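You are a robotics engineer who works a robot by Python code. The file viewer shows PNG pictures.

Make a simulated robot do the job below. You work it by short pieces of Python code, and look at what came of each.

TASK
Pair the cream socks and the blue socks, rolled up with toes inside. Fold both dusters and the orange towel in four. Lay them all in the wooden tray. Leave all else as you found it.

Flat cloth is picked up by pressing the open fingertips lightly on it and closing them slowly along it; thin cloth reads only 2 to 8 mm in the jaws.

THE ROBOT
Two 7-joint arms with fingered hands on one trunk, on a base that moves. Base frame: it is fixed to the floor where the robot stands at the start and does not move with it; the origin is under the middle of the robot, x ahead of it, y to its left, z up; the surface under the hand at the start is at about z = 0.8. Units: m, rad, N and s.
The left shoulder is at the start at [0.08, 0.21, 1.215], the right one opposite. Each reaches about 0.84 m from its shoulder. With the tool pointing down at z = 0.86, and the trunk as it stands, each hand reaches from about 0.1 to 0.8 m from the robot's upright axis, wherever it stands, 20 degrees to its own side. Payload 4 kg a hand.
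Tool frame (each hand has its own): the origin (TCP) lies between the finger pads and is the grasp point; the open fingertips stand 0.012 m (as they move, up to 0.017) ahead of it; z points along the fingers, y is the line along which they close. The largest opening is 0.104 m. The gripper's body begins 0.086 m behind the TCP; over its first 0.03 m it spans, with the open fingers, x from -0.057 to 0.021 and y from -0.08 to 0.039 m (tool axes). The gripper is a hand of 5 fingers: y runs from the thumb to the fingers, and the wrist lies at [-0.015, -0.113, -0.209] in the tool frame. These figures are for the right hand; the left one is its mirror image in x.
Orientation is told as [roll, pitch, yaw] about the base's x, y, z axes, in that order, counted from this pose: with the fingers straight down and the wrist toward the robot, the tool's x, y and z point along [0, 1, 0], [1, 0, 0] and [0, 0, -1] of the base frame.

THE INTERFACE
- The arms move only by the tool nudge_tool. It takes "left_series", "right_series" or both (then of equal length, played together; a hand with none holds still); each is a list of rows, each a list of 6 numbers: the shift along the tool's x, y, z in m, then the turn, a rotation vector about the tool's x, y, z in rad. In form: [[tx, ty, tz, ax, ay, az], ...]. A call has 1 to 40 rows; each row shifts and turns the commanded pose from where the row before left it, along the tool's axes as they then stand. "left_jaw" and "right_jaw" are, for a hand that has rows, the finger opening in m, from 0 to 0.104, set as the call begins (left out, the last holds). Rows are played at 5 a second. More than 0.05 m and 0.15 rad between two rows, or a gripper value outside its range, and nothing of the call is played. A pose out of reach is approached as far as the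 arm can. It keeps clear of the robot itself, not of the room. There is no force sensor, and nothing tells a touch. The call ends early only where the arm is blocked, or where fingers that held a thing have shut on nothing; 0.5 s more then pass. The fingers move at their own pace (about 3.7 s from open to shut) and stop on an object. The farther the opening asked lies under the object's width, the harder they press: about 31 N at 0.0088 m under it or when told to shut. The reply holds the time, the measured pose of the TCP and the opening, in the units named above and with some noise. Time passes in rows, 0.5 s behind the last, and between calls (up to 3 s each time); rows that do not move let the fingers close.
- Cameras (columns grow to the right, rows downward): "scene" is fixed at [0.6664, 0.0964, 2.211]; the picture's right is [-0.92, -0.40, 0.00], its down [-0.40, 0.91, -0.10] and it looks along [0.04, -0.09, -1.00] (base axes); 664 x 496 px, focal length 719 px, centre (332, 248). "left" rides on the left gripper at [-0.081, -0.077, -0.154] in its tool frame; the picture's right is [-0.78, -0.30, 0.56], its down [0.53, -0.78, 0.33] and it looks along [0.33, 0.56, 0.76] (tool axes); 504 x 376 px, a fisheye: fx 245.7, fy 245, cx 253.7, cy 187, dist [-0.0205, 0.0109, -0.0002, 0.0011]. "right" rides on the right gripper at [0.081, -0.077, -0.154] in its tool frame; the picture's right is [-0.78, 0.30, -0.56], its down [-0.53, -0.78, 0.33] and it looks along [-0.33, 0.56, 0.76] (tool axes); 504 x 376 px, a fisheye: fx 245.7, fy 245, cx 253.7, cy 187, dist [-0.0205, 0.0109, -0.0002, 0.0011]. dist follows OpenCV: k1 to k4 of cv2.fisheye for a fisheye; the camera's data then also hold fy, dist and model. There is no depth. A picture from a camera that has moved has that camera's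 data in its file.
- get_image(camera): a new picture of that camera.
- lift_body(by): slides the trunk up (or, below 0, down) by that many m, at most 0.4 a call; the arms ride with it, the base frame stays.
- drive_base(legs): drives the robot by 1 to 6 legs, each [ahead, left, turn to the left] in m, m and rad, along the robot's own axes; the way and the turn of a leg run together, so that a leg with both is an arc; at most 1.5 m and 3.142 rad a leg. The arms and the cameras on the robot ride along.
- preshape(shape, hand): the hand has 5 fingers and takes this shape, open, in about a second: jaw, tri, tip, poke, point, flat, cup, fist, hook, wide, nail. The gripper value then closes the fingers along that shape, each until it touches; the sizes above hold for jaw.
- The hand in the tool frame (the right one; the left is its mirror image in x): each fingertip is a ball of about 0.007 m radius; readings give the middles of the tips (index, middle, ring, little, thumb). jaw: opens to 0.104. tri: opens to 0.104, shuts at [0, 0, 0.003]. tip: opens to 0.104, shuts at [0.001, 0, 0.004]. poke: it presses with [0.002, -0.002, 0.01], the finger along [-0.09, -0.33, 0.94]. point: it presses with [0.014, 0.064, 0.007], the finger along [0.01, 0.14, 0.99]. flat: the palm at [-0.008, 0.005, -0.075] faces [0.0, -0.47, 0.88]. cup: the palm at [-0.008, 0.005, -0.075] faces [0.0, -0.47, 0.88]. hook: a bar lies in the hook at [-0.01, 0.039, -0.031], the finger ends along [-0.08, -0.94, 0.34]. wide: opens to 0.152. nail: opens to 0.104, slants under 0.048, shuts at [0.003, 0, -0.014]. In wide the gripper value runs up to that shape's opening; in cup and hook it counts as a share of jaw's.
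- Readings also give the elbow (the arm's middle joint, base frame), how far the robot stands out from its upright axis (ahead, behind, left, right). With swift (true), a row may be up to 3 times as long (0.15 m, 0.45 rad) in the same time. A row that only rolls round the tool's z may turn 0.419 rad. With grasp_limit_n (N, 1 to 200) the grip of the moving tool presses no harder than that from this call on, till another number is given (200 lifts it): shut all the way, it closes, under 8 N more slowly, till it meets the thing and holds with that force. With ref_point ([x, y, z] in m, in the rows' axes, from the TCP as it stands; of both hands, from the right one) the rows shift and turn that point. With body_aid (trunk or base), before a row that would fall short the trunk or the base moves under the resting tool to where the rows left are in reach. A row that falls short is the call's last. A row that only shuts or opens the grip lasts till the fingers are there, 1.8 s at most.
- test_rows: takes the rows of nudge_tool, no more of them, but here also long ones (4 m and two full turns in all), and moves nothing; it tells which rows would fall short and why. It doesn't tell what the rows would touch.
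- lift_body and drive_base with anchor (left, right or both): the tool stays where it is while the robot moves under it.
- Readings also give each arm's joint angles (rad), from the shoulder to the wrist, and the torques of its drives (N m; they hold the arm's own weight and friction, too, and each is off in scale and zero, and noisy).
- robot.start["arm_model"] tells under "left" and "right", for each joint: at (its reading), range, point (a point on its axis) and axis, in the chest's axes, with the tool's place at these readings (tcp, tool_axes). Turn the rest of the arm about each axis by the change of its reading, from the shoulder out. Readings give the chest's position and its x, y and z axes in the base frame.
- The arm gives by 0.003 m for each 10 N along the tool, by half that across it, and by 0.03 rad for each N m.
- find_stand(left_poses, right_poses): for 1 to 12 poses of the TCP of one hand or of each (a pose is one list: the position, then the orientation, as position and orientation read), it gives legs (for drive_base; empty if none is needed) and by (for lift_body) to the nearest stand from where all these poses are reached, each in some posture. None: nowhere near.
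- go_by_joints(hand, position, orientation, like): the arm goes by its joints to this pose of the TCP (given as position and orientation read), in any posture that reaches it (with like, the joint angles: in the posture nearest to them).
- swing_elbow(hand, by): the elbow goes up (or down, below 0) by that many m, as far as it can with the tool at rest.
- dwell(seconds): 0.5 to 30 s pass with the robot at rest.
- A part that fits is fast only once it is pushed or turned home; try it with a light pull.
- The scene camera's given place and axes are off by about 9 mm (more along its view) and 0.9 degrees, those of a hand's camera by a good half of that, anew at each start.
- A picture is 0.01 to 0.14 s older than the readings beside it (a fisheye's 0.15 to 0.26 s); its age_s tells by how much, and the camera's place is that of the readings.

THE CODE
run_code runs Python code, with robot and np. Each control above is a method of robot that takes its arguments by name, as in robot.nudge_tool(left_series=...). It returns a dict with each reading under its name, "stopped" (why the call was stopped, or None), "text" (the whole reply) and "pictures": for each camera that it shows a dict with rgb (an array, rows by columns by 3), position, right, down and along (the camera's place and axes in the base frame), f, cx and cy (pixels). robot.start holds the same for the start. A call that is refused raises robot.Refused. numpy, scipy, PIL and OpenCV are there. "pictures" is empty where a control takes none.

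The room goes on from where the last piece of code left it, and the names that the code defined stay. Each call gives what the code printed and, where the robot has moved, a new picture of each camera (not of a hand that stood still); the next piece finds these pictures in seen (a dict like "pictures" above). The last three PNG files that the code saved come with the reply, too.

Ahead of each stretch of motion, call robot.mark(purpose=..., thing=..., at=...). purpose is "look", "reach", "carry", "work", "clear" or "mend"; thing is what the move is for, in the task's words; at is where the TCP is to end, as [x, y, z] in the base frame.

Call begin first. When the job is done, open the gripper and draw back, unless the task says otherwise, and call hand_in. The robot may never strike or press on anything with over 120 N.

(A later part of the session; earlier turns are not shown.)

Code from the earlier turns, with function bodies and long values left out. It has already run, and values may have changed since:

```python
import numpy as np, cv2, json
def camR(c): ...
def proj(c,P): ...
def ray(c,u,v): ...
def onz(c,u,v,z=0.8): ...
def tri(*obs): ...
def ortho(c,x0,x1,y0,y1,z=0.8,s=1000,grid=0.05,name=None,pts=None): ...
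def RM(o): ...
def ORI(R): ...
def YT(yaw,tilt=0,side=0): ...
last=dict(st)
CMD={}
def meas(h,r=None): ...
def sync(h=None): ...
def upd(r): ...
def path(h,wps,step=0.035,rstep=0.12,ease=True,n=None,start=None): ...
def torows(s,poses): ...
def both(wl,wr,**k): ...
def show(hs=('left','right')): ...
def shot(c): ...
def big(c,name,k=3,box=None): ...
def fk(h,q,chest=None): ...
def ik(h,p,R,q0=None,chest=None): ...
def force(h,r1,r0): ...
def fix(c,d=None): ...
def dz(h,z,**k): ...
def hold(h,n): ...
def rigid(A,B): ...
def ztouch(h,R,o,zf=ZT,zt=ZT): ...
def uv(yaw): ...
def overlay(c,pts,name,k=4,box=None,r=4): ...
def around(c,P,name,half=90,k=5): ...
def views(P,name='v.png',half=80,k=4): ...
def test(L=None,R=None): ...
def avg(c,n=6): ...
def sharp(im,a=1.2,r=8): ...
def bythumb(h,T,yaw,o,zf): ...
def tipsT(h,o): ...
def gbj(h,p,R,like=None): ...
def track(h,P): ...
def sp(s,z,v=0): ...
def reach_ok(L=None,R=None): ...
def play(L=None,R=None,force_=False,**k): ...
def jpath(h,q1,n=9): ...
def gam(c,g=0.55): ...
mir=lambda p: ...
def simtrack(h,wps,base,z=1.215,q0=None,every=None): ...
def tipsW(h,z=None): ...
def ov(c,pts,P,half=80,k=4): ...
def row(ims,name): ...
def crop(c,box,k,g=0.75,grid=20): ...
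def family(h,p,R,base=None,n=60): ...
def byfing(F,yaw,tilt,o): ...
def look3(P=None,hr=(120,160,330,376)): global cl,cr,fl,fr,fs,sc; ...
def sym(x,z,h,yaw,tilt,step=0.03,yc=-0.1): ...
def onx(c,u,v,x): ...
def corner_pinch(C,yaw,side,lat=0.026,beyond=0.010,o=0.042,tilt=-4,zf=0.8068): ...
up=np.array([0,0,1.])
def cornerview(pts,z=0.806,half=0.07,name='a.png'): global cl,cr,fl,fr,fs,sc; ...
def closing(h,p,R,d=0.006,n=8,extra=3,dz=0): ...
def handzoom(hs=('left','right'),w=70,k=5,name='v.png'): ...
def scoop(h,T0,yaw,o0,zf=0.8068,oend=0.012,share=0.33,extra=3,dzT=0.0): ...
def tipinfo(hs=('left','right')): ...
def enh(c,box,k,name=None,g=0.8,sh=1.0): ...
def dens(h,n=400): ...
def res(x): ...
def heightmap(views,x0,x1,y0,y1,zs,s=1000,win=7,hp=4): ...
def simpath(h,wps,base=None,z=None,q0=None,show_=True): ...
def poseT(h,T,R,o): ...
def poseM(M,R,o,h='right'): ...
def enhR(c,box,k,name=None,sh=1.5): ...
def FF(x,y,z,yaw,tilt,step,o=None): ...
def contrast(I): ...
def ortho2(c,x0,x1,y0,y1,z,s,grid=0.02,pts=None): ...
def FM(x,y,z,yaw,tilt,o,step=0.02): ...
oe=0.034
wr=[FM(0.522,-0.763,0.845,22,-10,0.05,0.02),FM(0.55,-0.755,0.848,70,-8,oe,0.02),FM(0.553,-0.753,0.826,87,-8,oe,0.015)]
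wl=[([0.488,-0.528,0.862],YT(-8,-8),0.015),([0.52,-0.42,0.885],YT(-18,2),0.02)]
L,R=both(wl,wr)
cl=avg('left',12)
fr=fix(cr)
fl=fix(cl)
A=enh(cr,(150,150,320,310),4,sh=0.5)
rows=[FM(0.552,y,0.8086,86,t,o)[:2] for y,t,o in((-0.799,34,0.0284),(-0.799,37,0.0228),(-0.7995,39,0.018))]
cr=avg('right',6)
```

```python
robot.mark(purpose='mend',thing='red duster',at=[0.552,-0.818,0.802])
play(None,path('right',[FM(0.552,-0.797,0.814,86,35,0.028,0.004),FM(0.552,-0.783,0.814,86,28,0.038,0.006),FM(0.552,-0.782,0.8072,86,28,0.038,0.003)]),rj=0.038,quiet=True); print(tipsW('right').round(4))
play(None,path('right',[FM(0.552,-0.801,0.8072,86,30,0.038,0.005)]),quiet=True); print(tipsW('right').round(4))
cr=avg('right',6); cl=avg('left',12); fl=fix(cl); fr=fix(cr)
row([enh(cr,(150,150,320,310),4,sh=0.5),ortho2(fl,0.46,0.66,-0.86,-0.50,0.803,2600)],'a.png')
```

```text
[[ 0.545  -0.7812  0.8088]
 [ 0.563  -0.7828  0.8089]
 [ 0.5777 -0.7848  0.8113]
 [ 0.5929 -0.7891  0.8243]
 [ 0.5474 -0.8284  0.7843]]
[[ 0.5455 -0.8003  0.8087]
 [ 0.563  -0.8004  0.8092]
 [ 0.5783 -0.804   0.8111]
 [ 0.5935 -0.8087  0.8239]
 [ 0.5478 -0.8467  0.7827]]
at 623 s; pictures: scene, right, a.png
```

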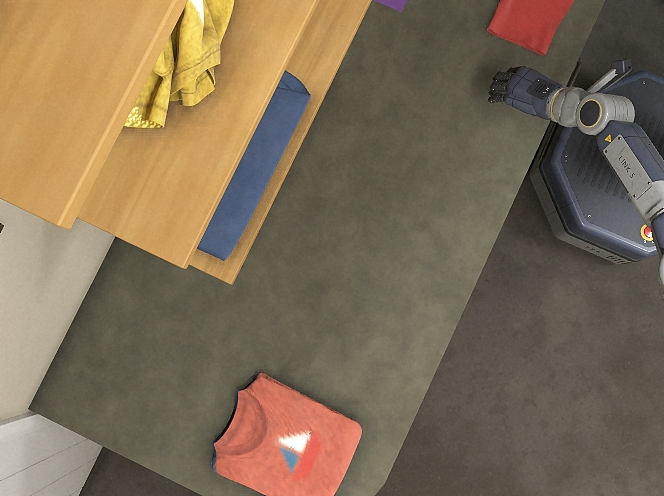

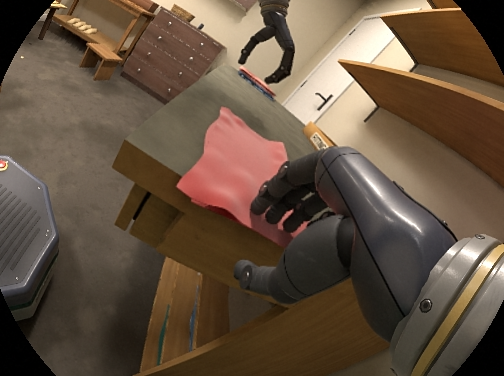

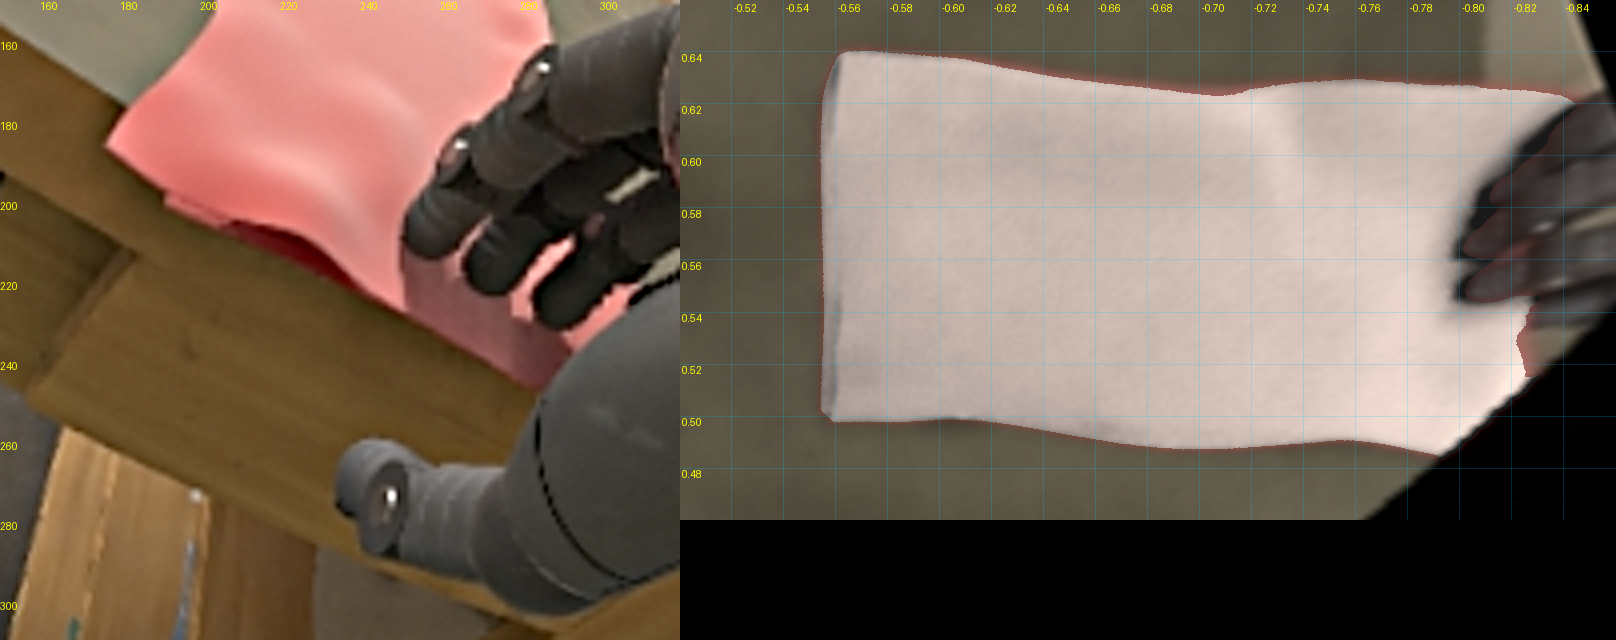

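```python
rows=[FM(0.552,y,0.8078,86,t,o)[:2] for y,t,o in((-0.801,33,0.0324),(-0.801,36,0.0268),(-0.801,39,0.0212),(-0.8015,40,0.018))]
play(None,rows,rj=0.018,quiet=True); print(tipsW('right').round(4),last['right_opening'])
cr=avg('right',6); A=enh(cr,(170,160,320,300),5,sh=0.5)
rows=[FM(0.552,y,z,86,t,o)[:2] for y,z,t,o in((-0.8045,0.8080,40,0.0124),(-0.809,0.8086,39,0.0068),(-0.8135,0.8098,38,0.001),(-0.8145,0.811,37,0.0))]
play(None,rows+[rows[-1]]*2,rj=0.0,grasp_limit_n=10,quiet=True); print(tipsW('right').round(4)); tipinfo(['right'])
cr=avg('right',6); row([A,enh(cr,(170,160,320,300),5,sh=0.5)],'a.png')
```

```text
[[ 0.5465 -0.8     0.809 ]
 [ 0.5628 -0.8001  0.8099]
 [ 0.5789 -0.8065  0.8099]
 [ 0.5945 -0.8135  0.8211]
 [ 0.5499 -0.8279  0.7891]] 0.0238
[[ 0.5436 -0.8143  0.809 ]
 [ 0.5628 -0.8156  0.8077]
 [ 0.5788 -0.8247  0.8105]
 [ 0.5936 -0.8307  0.8209]
 [ 0.5514 -0.8256  0.8016]]
right open 0.0 tips [[0.0082, 0.0052, 0.0055], [-0.0111, 0.0045, 0.0065], [-0.0277, -0.0001, -0.0005], [-0.0004, -0.0078, 0.0049]] idx-thumb 0.0156 mid-thumb 0.0164 z [0.809  0.8077 0.8105 0.8209 0.8016]
at 626 s; pictures: scene, right, a.png
```

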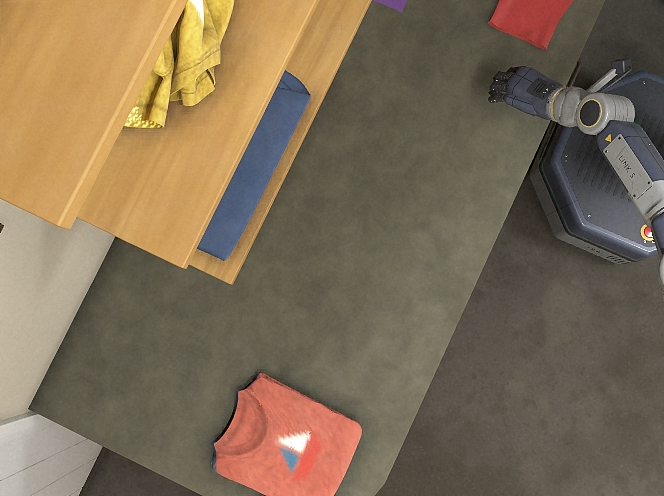

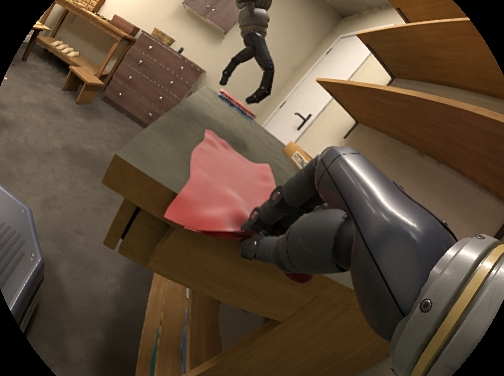

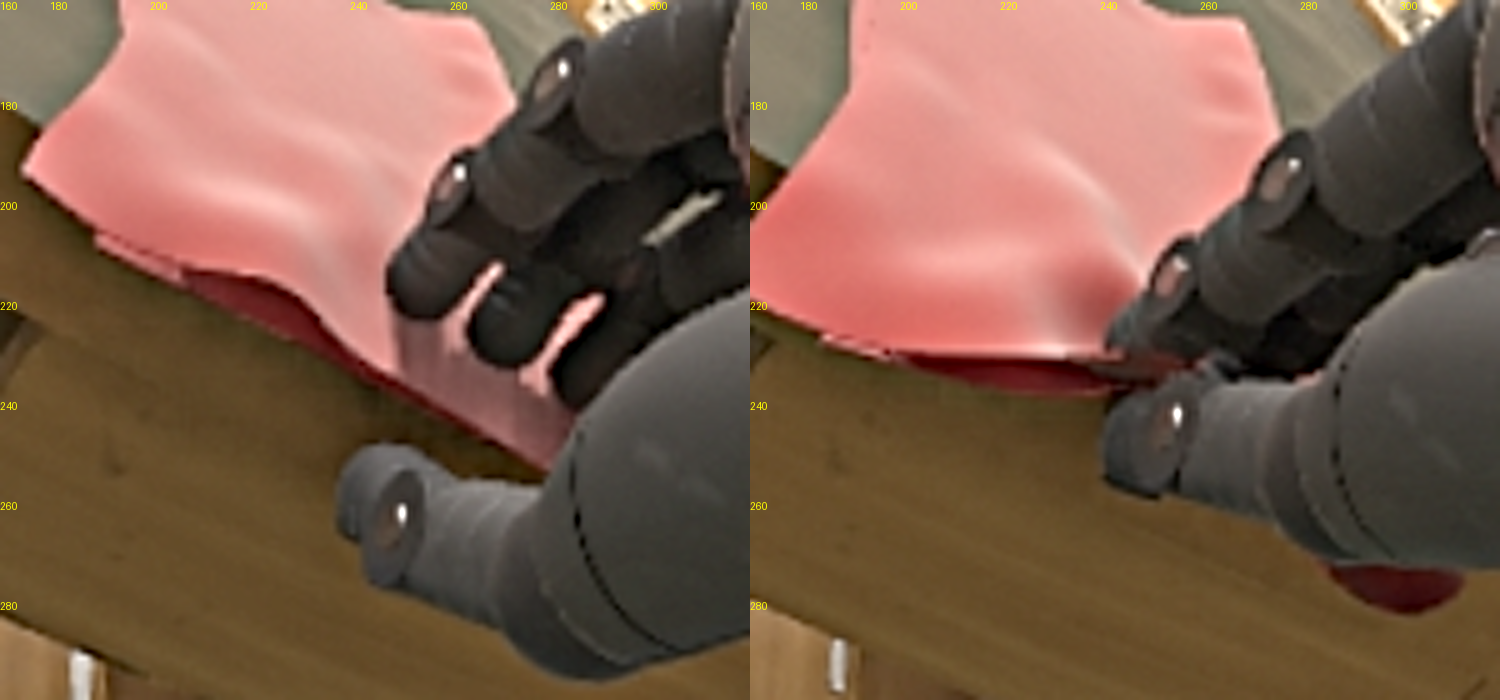

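```python
cl=avg('left',12); fl=fix(cl); sc=avg('scene',6); fs=fix(sc)
A=ortho2(fs,0.46,0.66,-0.72,-0.52,0.804,2600); B=ortho2(fl,0.46,0.66,-0.72,-0.52,0.804,2600)
robot.mark(purpose='work',thing='red duster',at=[0.558,-0.597,0.822])
wr=[([0.552,-0.822,0.832],YT(86,33),0.01),([0.552,-0.80,0.866],YT(87,24),0.018),([0.554,-0.755,0.895],YT(88,12),0.02),([0.555,-0.70,0.902],YT(89,0),0.02),([0.557,-0.64,0.878],YT(90,-12),0.02),([0.558,-0.606,0.838],YT(90,-20),0.016)]
simpath('right',wr,show_=False)
play(None,path('right',wr)); tipinfo(['right'])
cr=avg('right',6); fr=fix(cr); cl=avg('left',12); fl=fix(cl); sc=avg('scene',6); fs=fix(sc)
row([A,B],'b.png'); row([ortho2(c,0.46,0.66,-0.74,-0.52,0.804,2600) for c in(fs,fl,fr)],'a.png')
```

```text
right shelf clearance 0.25 joint margin 0.47 err 0.0
t 630.7 rows 19 wall 15
r p [ 0.5576 -0.605   0.8382] err mm [-0.4  1.   0.2] rot err [-0.1 -0.3 -0.2] open 0.0 elbow [0.404, -0.892, 1.092] 
   q [0.061, 1.105, -1.372, 1.014, 1.253, -1.241, -0.672] tau [-0.13, 13.69, 4.05, 3.77, 0.24, 0.42, -0.1]
right open 0.0 tips [[0.0068, 0.0048, 0.0052], [-0.0111, 0.0045, 0.0065], [-0.0277, -0.0001, -0.0005], [-0.0004, -0.0078, 0.0049]] idx-thumb 0.0145 mid-thumb 0.0164 z [0.8316 0.8306 0.8388 0.8486 0.8363]
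at 631 s; pictures: scene, right, b.png, a.png
```

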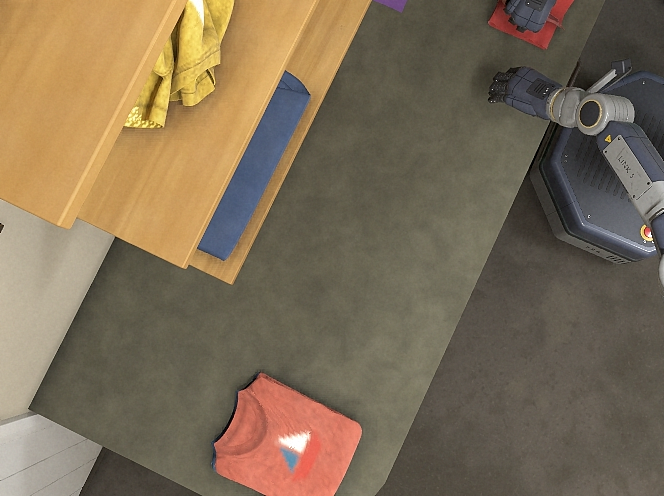

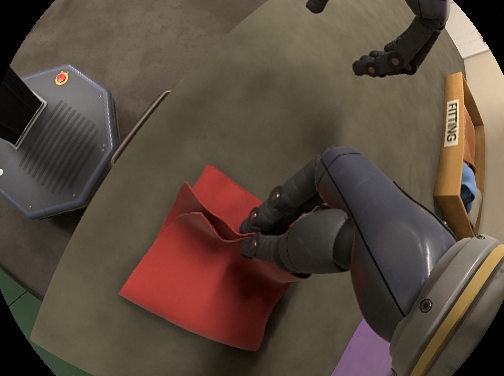

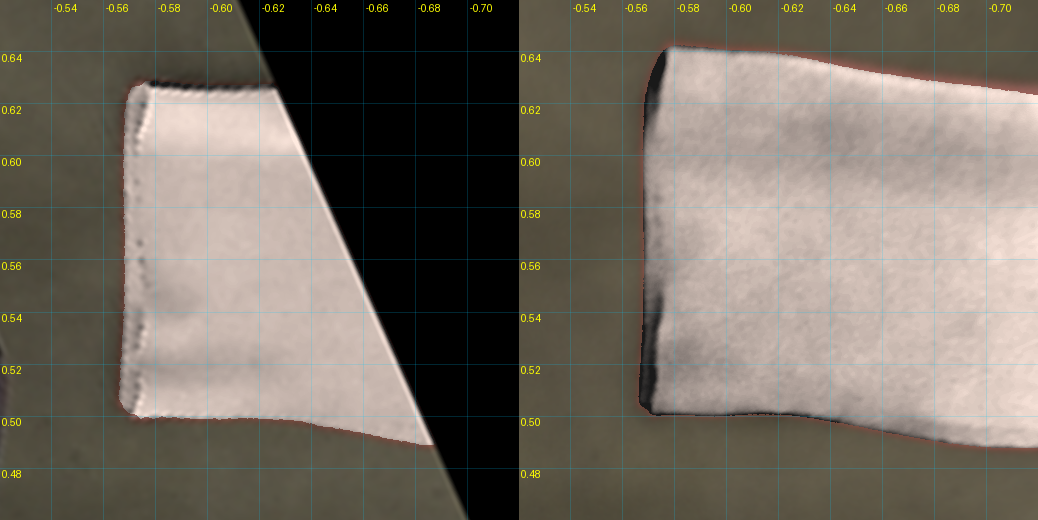

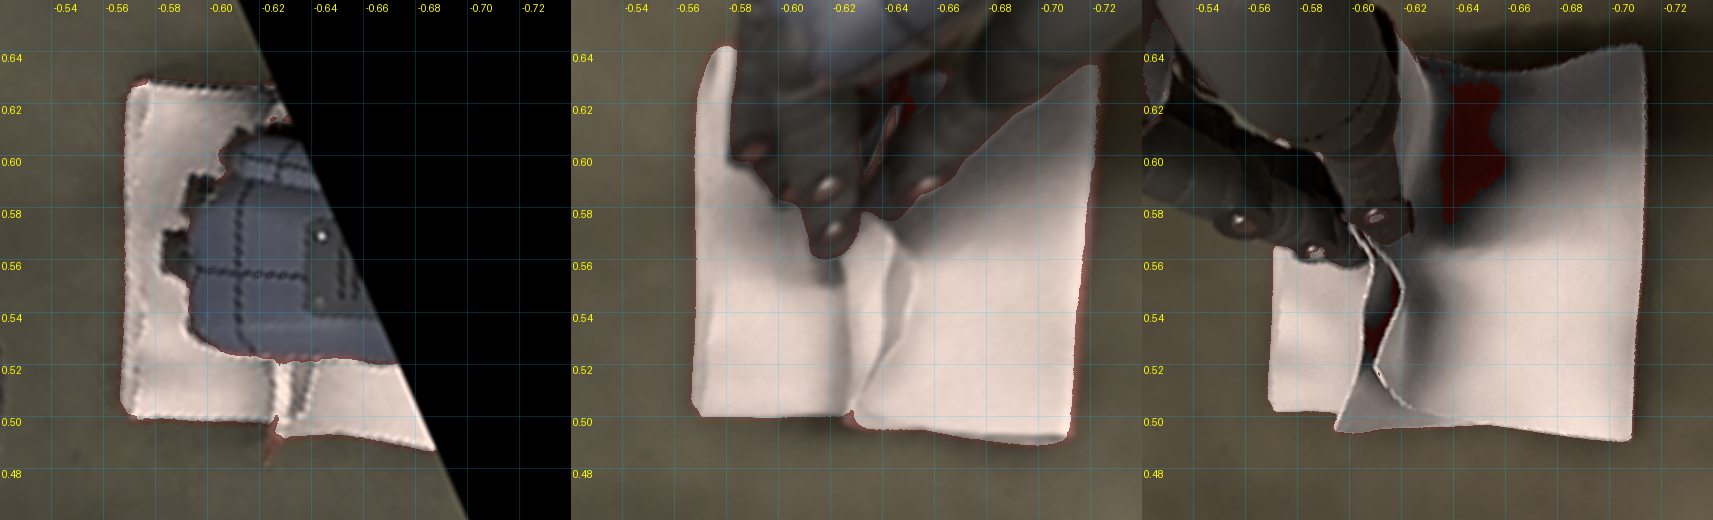

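```python
play(None,path('right',[([0.559,-0.594,0.821],YT(90,-22),0.007)]),quiet=True)
robot.mark(purpose='clear',thing='red duster',at=[0.58,-0.66,0.89])
wr=[([0.559,-0.588,0.823],YT(90,-16),0.0018),([0.559,-0.562,0.828],YT(90,-6),0.008),([0.562,-0.555,0.858],YT(84,-4),0.016),([0.585,-0.66,0.895],YT(50,0),0.028)]
simpath('right',wr,show_=False)
play(None,path('right',wr),rj=0.034)
cr=avg('right',6); fr=fix(cr); cl=avg('left',12); fl=fix(cl); sc=avg('scene',6); fs=fix(sc)
row([ortho2(c,0.46,0.66,-0.74,-0.52,0.808,2600) for c in(fs,fl,fr)],'a.png')
```

```text
right shelf clearance 0.258 joint margin 0.8 err 0.0
t 636.1 rows 16 wall 6
r p [ 0.584  -0.6592  0.8952] err mm [-1.   0.8  0.2] rot err [ 0.2  0.  -0.1] open 0.0349 elbow [0.341, -0.993, 1.052] 
   q [0.517, 0.953, -1.349, 1.497, 0.932, -1.059, 0.002] tau [-0.24, 10.88, 4.81, 4.34, -0.12, 0.73, -0.01]
at 636 s; pictures: scene, right, a.png
```

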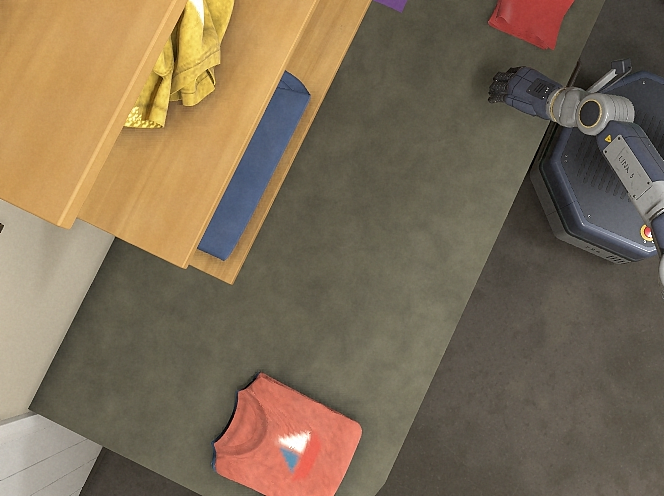

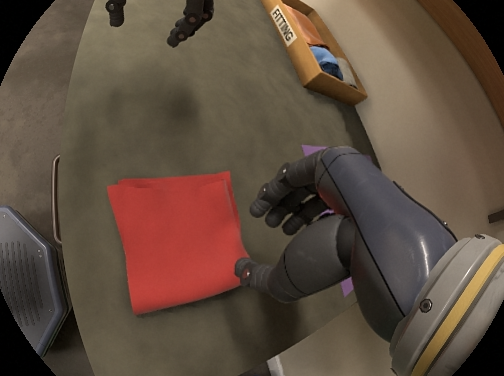

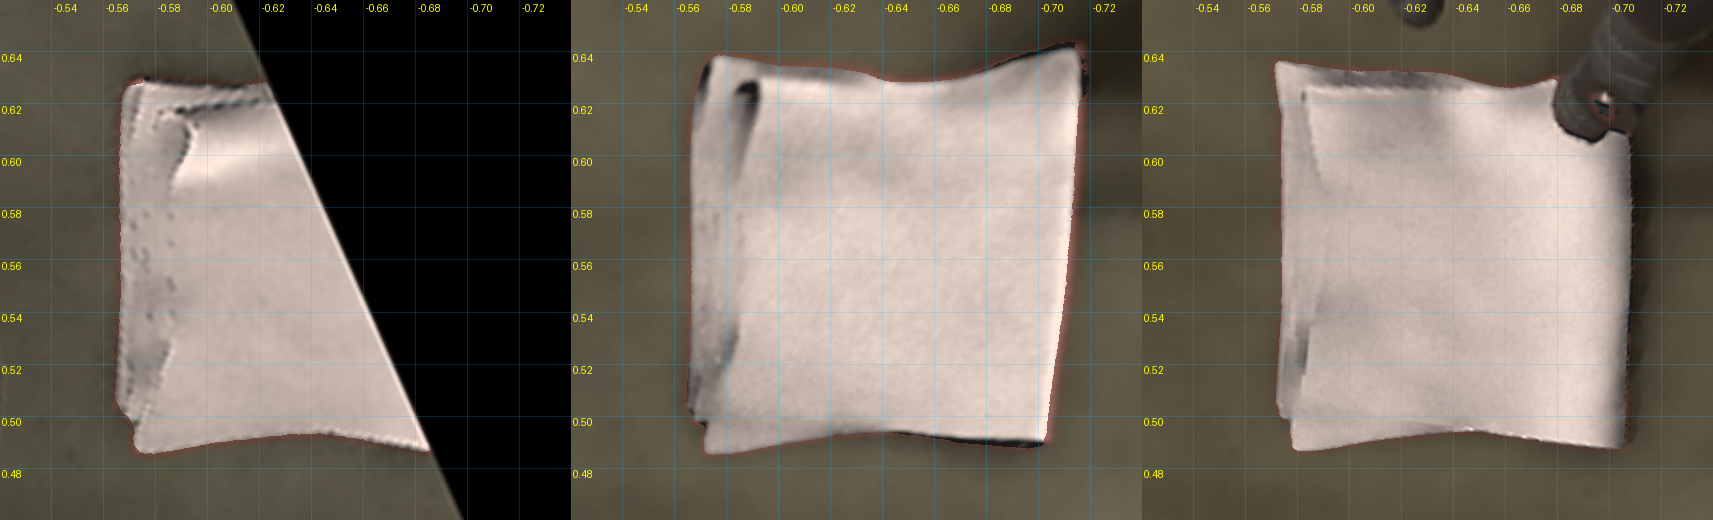

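```python
def pinchT(h,T,yaw,lean,o,zlow):
    "pose with thumb-tip centre at T and the lowest fingertip centre at zlow"
    s=1 if h=='right' else -1; y=o/2+0.007
    tips=np.array([[0.006*s,y,0.004],[-0.011*s,y,0.004],[-0.0275*s,y,0.0]]); th=np.array([0,-y,0.003])
    from scipy.optimize import brentq
    f=lambda t:((tips-th)@YT(yaw*s,t,lean*s).T)[:,2].min()+T[2]-zlow
    t=brentq(f,-50,50); R=YT(yaw*s,t,lean*s); return np.array(T)-R@th,R,t
def camgap(Lp,Rp):
    a=Lp[0]+Lp[1]@np.array([-0.086,-0.085,-0.165]); b=Rp[0]+Rp[1]@np.array([0.086,-0.085,-0.165]); return np.linalg.norm(a-b)-0.042
oc=0.040
TL=np.array([0.589,-0.597,0.8102]); TR=np.array([0.589,-0.685,0.8102])
gl=pinchT('left',TL,15,17,oc,0.8073); gr=pinchT('right',TR,15,17,oc,0.8073); print(gl[0],gl[2],gr[0],gr[2],camgap(gl,gr))
def scoop2(h,T0,yaw,lean,o0,zlow=0.8073,oend=0.006,share=0.33,extra=3,dzT=0.0):
    s=1 if h=='right' else -1; d=np.array([np.cos(np.radians(yaw*s)),np.sin(np.radians(yaw*s)),0]); out=[]; i=0
    while True:
        i+=1; o=max(o0-0.0056*i,oend); f=(o0-o)/(o0-oend)
        out.append(pinchT(h,T0+d*share*(o0-o)+np.array([0,0,dzT*f]),yaw,lean,o,zlow)[:2])
        if o<=oend: break
    return out+[out[-1]]*extra
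sl_,sr_=scoop2('left',TL,15,17,oc,dzT=0.002),scoop2('right',TR,15,17,oc,dzT=0.002); print(sl_[-1][0],sr_[-1][0],camgap(sl_[-1],sr_[-1]))
wl=[(gl[0]+[-0.02,0.04,0.06],gl[1],0.03),(gl[0]+up*0.028,gl[1],0.02)]; wr=[(gr[0]+[-0.005,-0.015,0.06],gr[1],0.03),(gr[0]+up*0.028,gr[1],0.02)]
simpath('left',wl+[gl[:2]]); simpath('right',wr+[gr[:2]])
L,R=both(wl,wr); print([round(camgap(a,b),3) for a,b in zip(L,R)]); print(reach_ok(L+[gl[:2]]+sl_,R+[gr[:2]]+sr_))
```

```text
[ 0.6151677  -0.60310356  0.81419976] 2.405802837540667 [ 0.6151677  -0.67889644  0.81419976] 2.405802837540667 0.01604363315101346
[ 0.60968555 -0.60163462  0.81520407] [ 0.60968555 -0.68036538  0.81520407] 0.016323623778393505
l [ 0.595 -0.563  0.874] [ 0.77  1.29 -1.91  1.58  0.9  -0.56  0.99] 0.0 elbow [ 0.34 -0.22  1.15] wrist [ 0.5  -0.46  1.06]
l [ 0.615 -0.603  0.842] [ 0.61  1.2  -1.88  1.42  0.82 -0.55  1.04] 0.0 elbow [ 0.36 -0.26  1.13] wrist [ 0.52 -0.5   1.03]
l [ 0.615 -0.603  0.814] [ 0.59  1.14 -1.9   1.35  0.78 -0.5   1.03] 0.0 elbow [ 0.36 -0.27  1.11] wrist [ 0.52 -0.5   1.  ]
left shelf clearance 0.316 joint margin 0.52 err 0.0
r [ 0.61  -0.694  0.874] [ 0.64  0.73 -1.26  1.51  0.67 -0.99  0.49] 0.0 elbow [ 0.29 -0.99  1.  ] wrist [ 0.51 -0.8   1.07]
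r [ 0.615 -0.679  0.842] [ 0.58  0.7  -1.27  1.41  0.63 -0.9   0.5 ] 0.0 elbow [ 0.29 -0.98  1.  ] wrist [ 0.52 -0.78  1.03]
r [ 0.615 -0.679  0.814] [ 0.58  0.66 -1.29  1.35  0.62 -0.83  0.47] 0.0 elbow [ 0.28 -0.97  0.99] wrist [ 0.52 -0.78  1.01]
right shelf clearance 0.295 joint margin 0.96 err 0.0
[np.float64(0.157), np.float64(0.144), np.float64(0.128), np.float64(0.112), np.float64(0.097), np.float64(0.084), np.float64(0.073), np.float64(0.056), np.float64(0.038), np.float64(0.023), np.float64(0.016)]
(True, [])
at 636 s; pictures: scene
```

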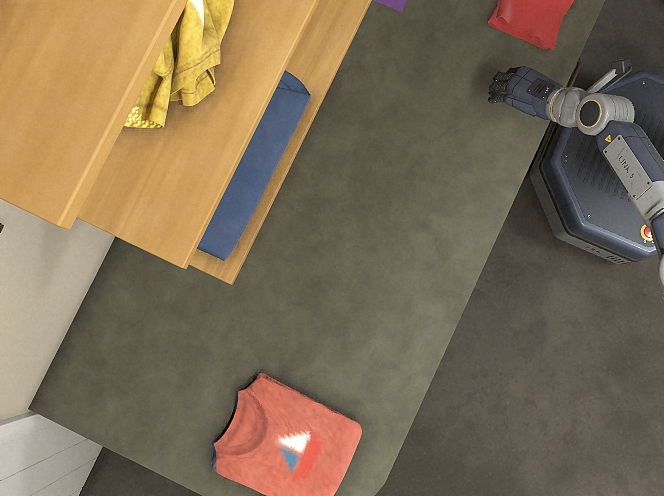

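```python
YW,LN=17,19
gl=pinchT('left',TL,YW,LN,oc,0.8073); gr=pinchT('right',TR,YW,LN,oc,0.8073); print(gl[2],camgap(gl,gr))
robot.mark(purpose='reach',thing='red duster',at=list(map(float,gr[0])))
wl=[(gl[0]+[-0.02,0.04,0.06],gl[1],0.03),(gl[0]+up*0.028,gl[1],0.02)]; wr=[(gr[0]+[-0.005,-0.015,0.06],gr[1],0.03),(gr[0]+up*0.028,gr[1],0.02)]
L,R=both(wl,wr); play(L,R,lj=oc,rj=oc)
cr=avg('right',6); fr=fix(cr); cl=avg('left',12); fl=fix(cl)
T=np.r_[tipsW('left',z=0.808),tipsW('right',z=0.808)]
row([ortho2(c,0.53,0.68,-0.74,-0.54,0.808,3600,pts=T) for c in(fl,fr)],'a.png')
```

```text
3.4034399293143895 0.03542944757761005
t 639.2 rows 11 wall 3
l p [ 0.6159 -0.6043  0.8432] err mm [ 1.  -0.4  0.6] rot err [ 0.1 -0.  -0.2] open 0.0407 elbow [0.357, -0.257, 1.133] 
   q [0.618, 1.216, -1.904, 1.401, 0.913, -0.466, 0.948] tau [0.1, 11.81, 4.91, 1.64, -0.04, 0.83, -0.2]
r p [ 0.614  -0.6781  0.8431] err mm [-0.9  0.   0.5] rot err [-0.1  0.   0.2] open 0.04 elbow [0.283, -0.98, 0.996] 
   q [0.607, 0.693, -1.271, 1.408, 0.702, -0.864, 0.421] tau [-0.22, 9.93, 3.46, 5.98, 0.04, 1.02, -0.05]
at 639 s; pictures: scene, right, left, a.png
```

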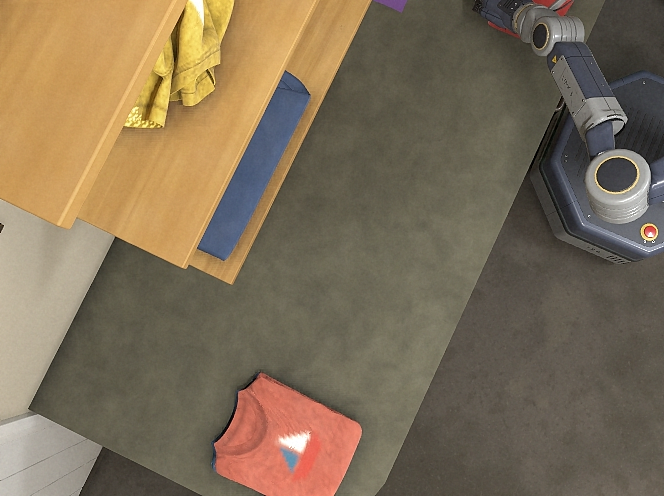

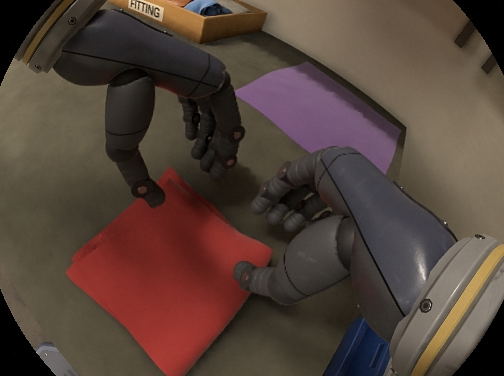

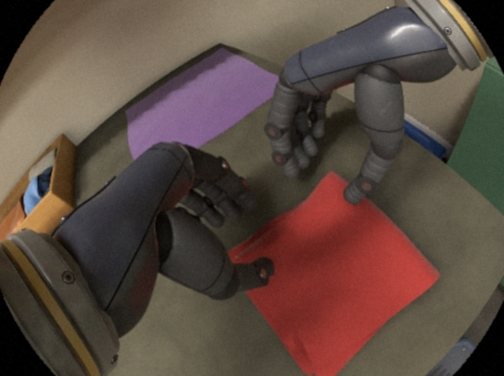

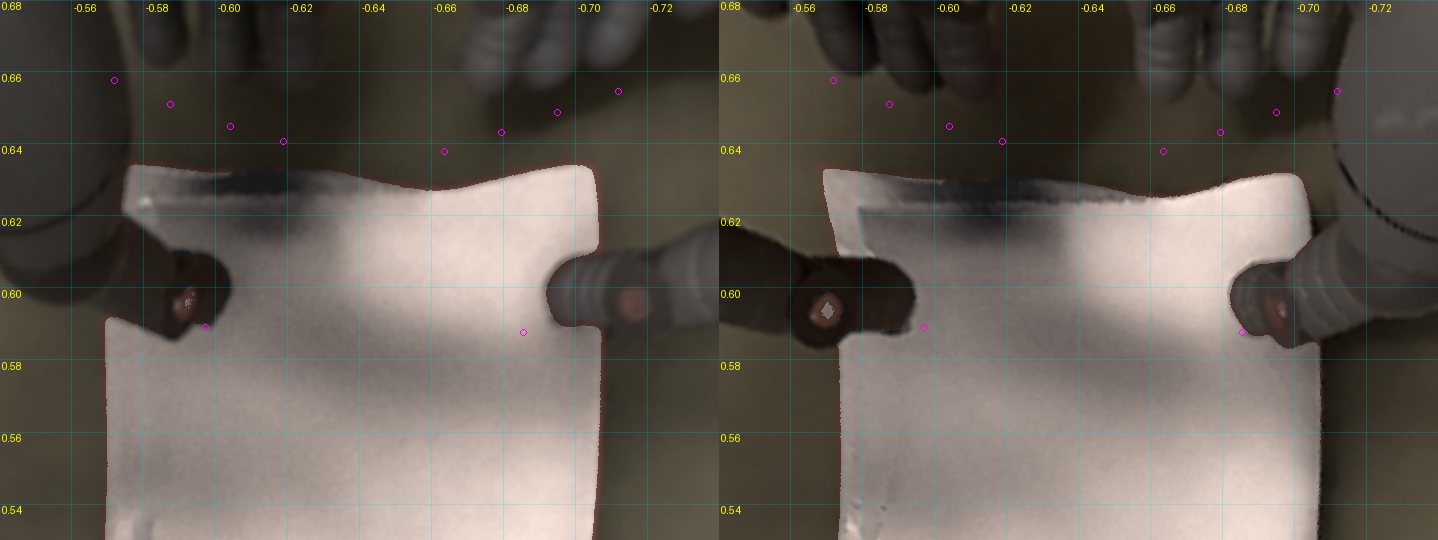

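```python
L,R=both([(gl[0],gl[1],0.007)],[(gr[0],gr[1],0.007)]); play(L,R,quiet=True); print(tipsW('left')[:,2].round(4),tipsW('right')[:,2].round(4))
play(scoop2('left',TL,YW,LN,oc,dzT=0.002),scoop2('right',TR,YW,LN,oc,dzT=0.002),lj=0.0,rj=0.0,grasp_limit_n=10); tipinfo()
cr=avg('right',6); cl=avg('left',12); row([enh(cl,(200,130,380,310),4,sh=0.6),enh(cr,(120,130,300,310),4,sh=0.6)],'a.png')
```

```text
[0.8156 0.8095 0.8086 0.8154 0.811 ] [0.8157 0.8111 0.8089 0.8161 0.8119]
t 646.0 rows 10 wall 20
l p [ 0.6102 -0.6047  0.8177] err mm [ 0.8 -2.5  2.1] rot err [-0.1 -0.1 -0.2] open 0.0 elbow [0.351, -0.261, 1.115] 
   q [0.618, 1.155, -1.923, 1.363, 0.848, -0.429, 0.96] tau [1.28, 10.36, 2.87, 1.32, -0.12, -0.05, -0.27]
r p [ 0.6098 -0.6785  0.8179] err mm [0.4 1.3 2.3] rot err [-0.1 -0.1  0.3] open 0.0 elbow [0.273, -0.975, 0.987] 
   q [0.618, 0.646, -1.285, 1.368, 0.684, -0.806, 0.38] tau [0.37, 8.43, 2.07, 4.2, -0.1, -0.03, -0.15]
left open 0.0 tips [[-0.0065, 0.0061, 0.0044], [0.0117, 0.0039, 0.0049], [0.0278, -0.0007, -0.0002], [-0.0014, -0.0076, 0.0032]] idx-thumb 0.0147 mid-thumb 0.0175 z [0.816  0.8095 0.8088 0.815  0.8147]
right open 0.0 tips [[0.0066, 0.0009, 0.0041], [-0.0111, 0.0001, 0.0052], [-0.0267, -0.0007, 0.0005], [0.0012, -0.0114, 0.0042]] idx-thumb 0.0134 mid-thumb 0.0169 z [0.8162 0.8094 0.8087 0.8164 0.8136]
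at 646 s; pictures: scene, right, left, a.png
```

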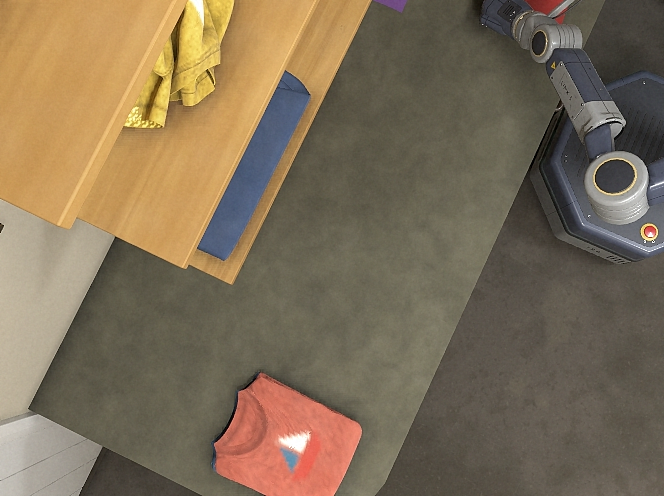

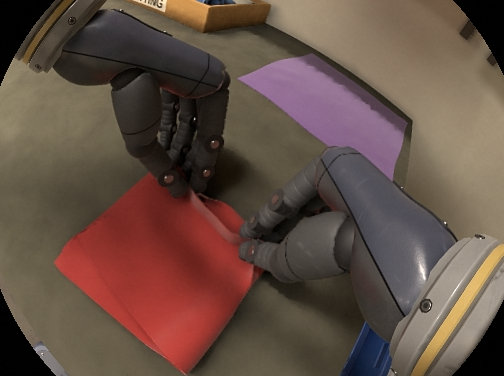

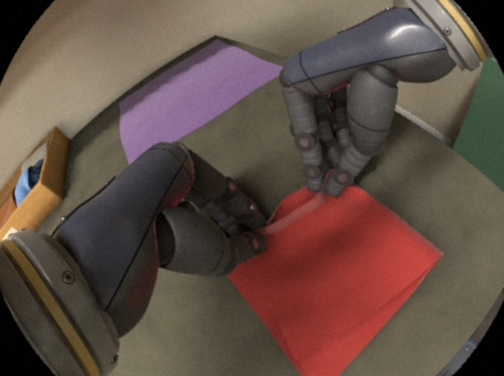

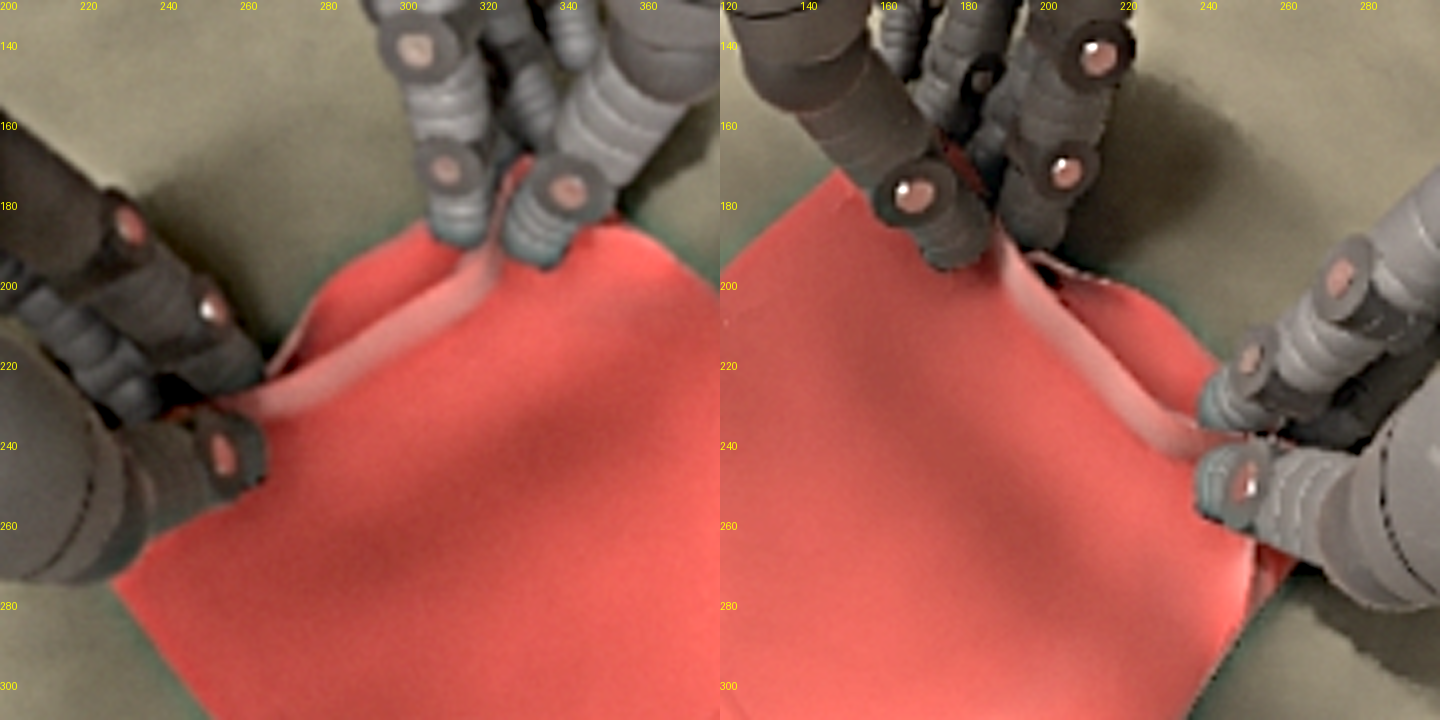

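```python
robot.mark(purpose='carry',thing='red duster',at=[1.04,-0.125,0.855])
(a,Ra),(b,Rb)=CMD['left'],CMD['right']
zs=(0.002,0.005,0.009,0.015,0.022,0.028,0.032)
play([(a+[0,0.001*min(i,2),z],Ra) for i,z in enumerate(zs)],[(b+[0,-0.001*min(i,2),z],Rb) for i,z in enumerate(zs)],quiet=True); tipinfo()
cr=avg('right',6); cl=avg('left',12); fr=fix(cr); fl=fix(cl)
row([enh(cl,(200,130,460,376),3,sh=0.6),enh(cr,(40,130,300,376),3,sh=0.6)],'a.png')
row([ortho2(c,0.47,0.68,-0.74,-0.54,0.806,3200) for c in(fl,fr)],'b.png')
```

```text
left open 0.0 tips [[-0.0072, 0.0076, 0.005], [0.0117, 0.0039, 0.0049], [0.0278, -0.0007, -0.0002], [-0.0006, -0.0081, 0.0028]] idx-thumb 0.0172 mid-thumb 0.0173 z [0.845  0.8387 0.838  0.8441 0.844 ]
right open 0.0 tips [[0.0057, 0.0037, 0.0042], [-0.0116, 0.0011, 0.0051], [-0.0267, -0.0007, 0.0005], [0.0001, -0.01, 0.0036]] idx-thumb 0.0148 mid-thumb 0.0162 z [0.8454 0.8388 0.8381 0.8457 0.8434]
at 648 s; pictures: scene, right, left, a.png, b.png
```

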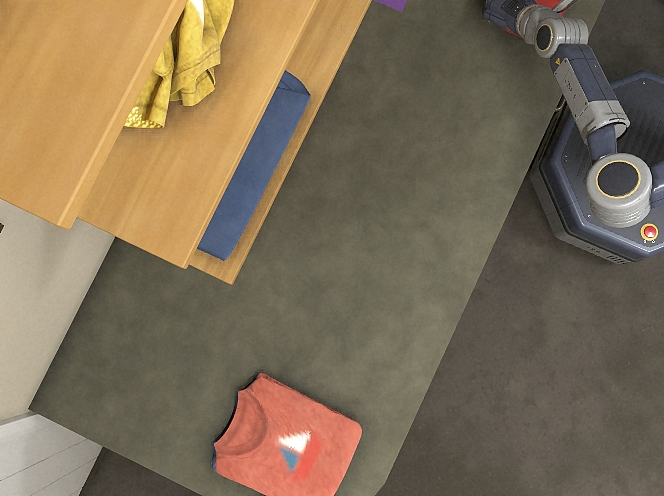

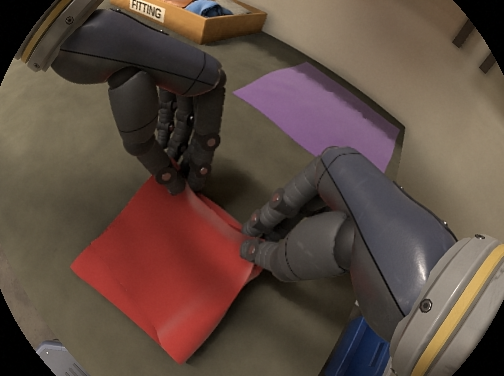

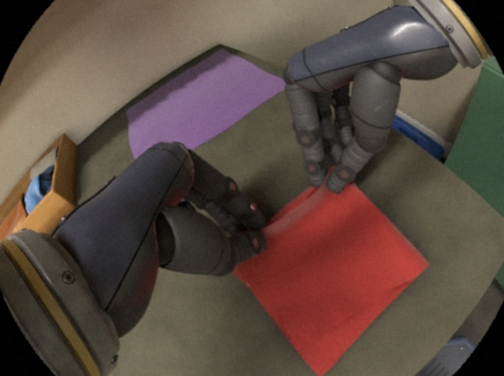

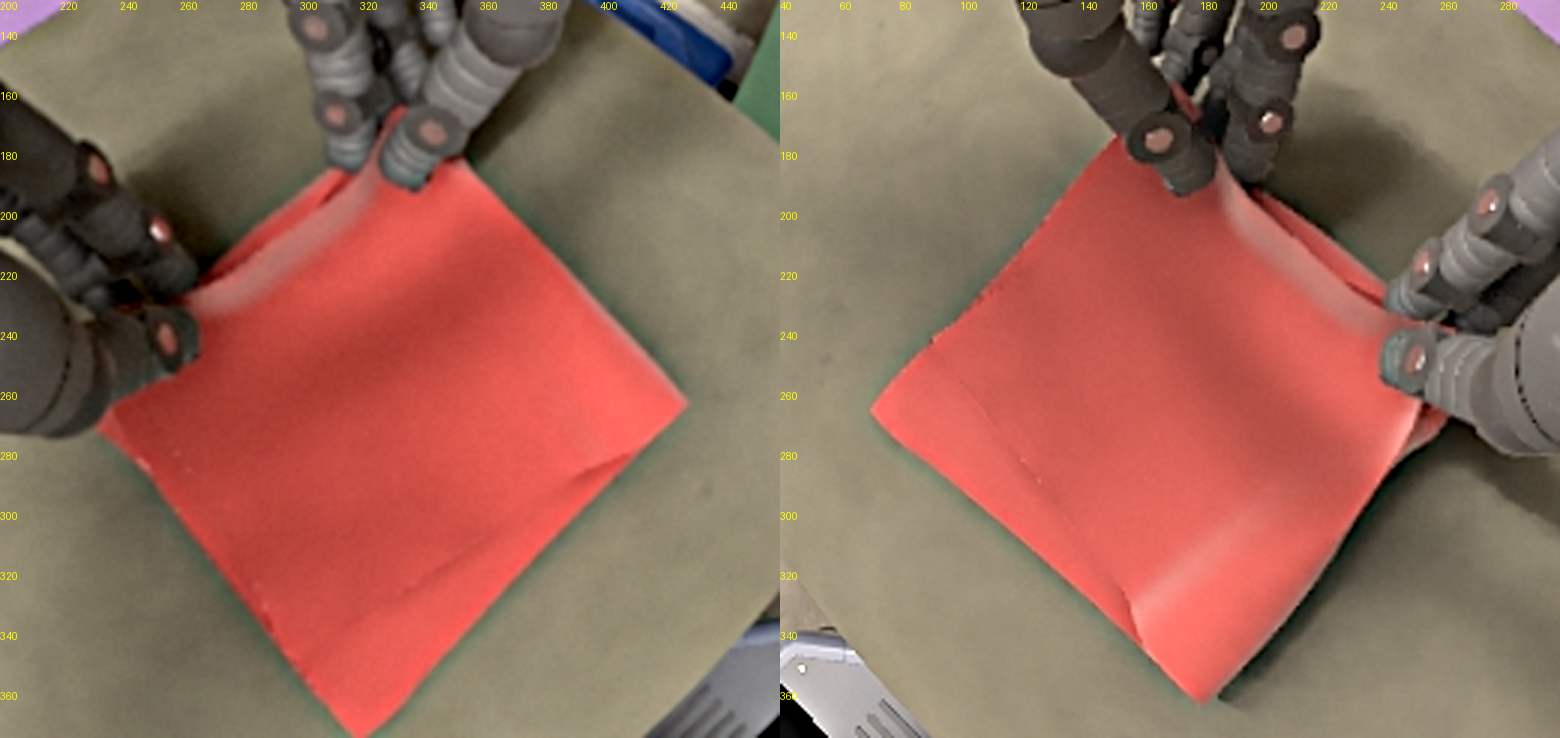

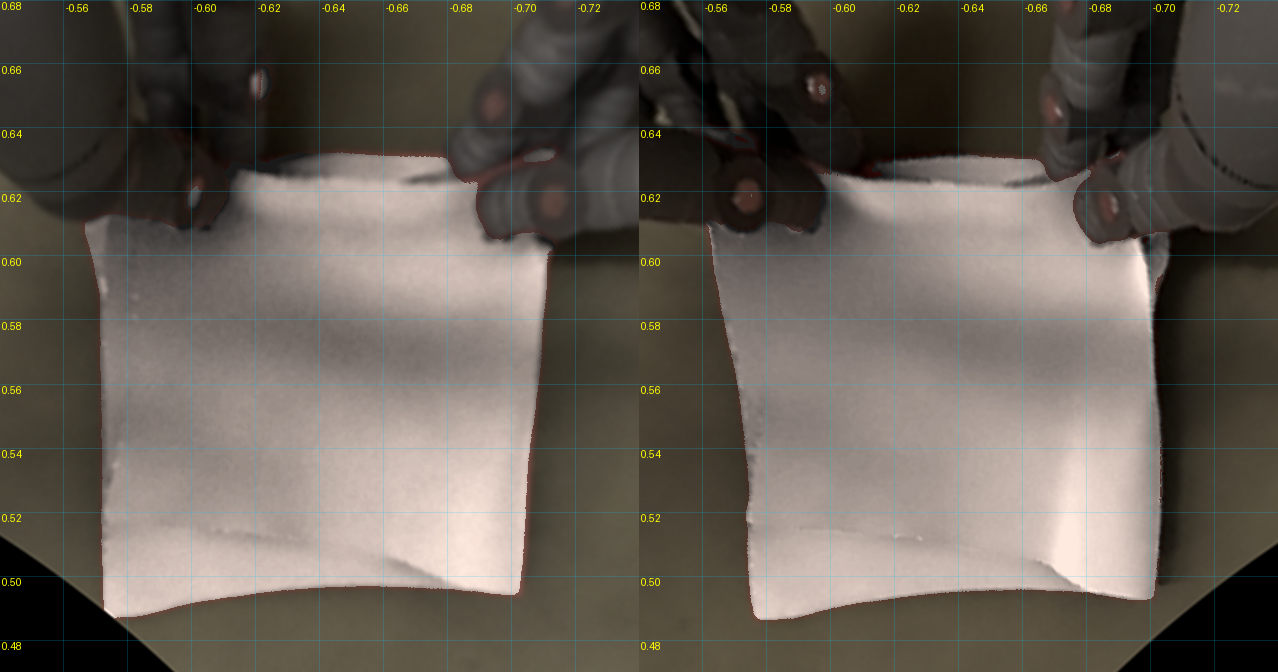

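```python
(a,Ra),(b,Rb)=CMD['left'],CMD['right']
zs=(0.004,0.011,0.018,0.022)
play([(a+[-0.3*z,0,z],Ra) for z in zs],[(b+[-0.3*z,0,z],Rb) for z in zs],quiet=True); tipinfo()
cr=avg('right',6); cl=avg('left',12); fr=fix(cr); fl=fix(cl); sc=avg('scene',6)
row([enh(cl,(200,130,460,376),3,sh=0.6),enh(cr,(40,130,300,376),3,sh=0.6)],'a.png')
row([ortho2(c,0.47,0.68,-0.74,-0.54,0.806,3200) for c in(fl,fr)]+[crop(sc,(470,0,590,70),5)],'b.png')
```

```text
left open 0.0 tips [[-0.0072, 0.0076, 0.005], [0.0117, 0.0039, 0.0049], [0.0278, -0.0007, -0.0002], [-0.0006, -0.0081, 0.0028]] idx-thumb 0.0172 mid-thumb 0.0173 z [0.8674 0.8611 0.8604 0.8665 0.8664]
right open 0.0 tips [[0.0057, 0.0037, 0.0042], [-0.0116, 0.0011, 0.0051], [-0.0267, -0.0007, 0.0005], [0.0001, -0.01, 0.0036]] idx-thumb 0.0148 mid-thumb 0.0162 z [0.8674 0.8608 0.8601 0.8677 0.8654]
at 649 s; pictures: scene, right, left, a.png, b.png
```

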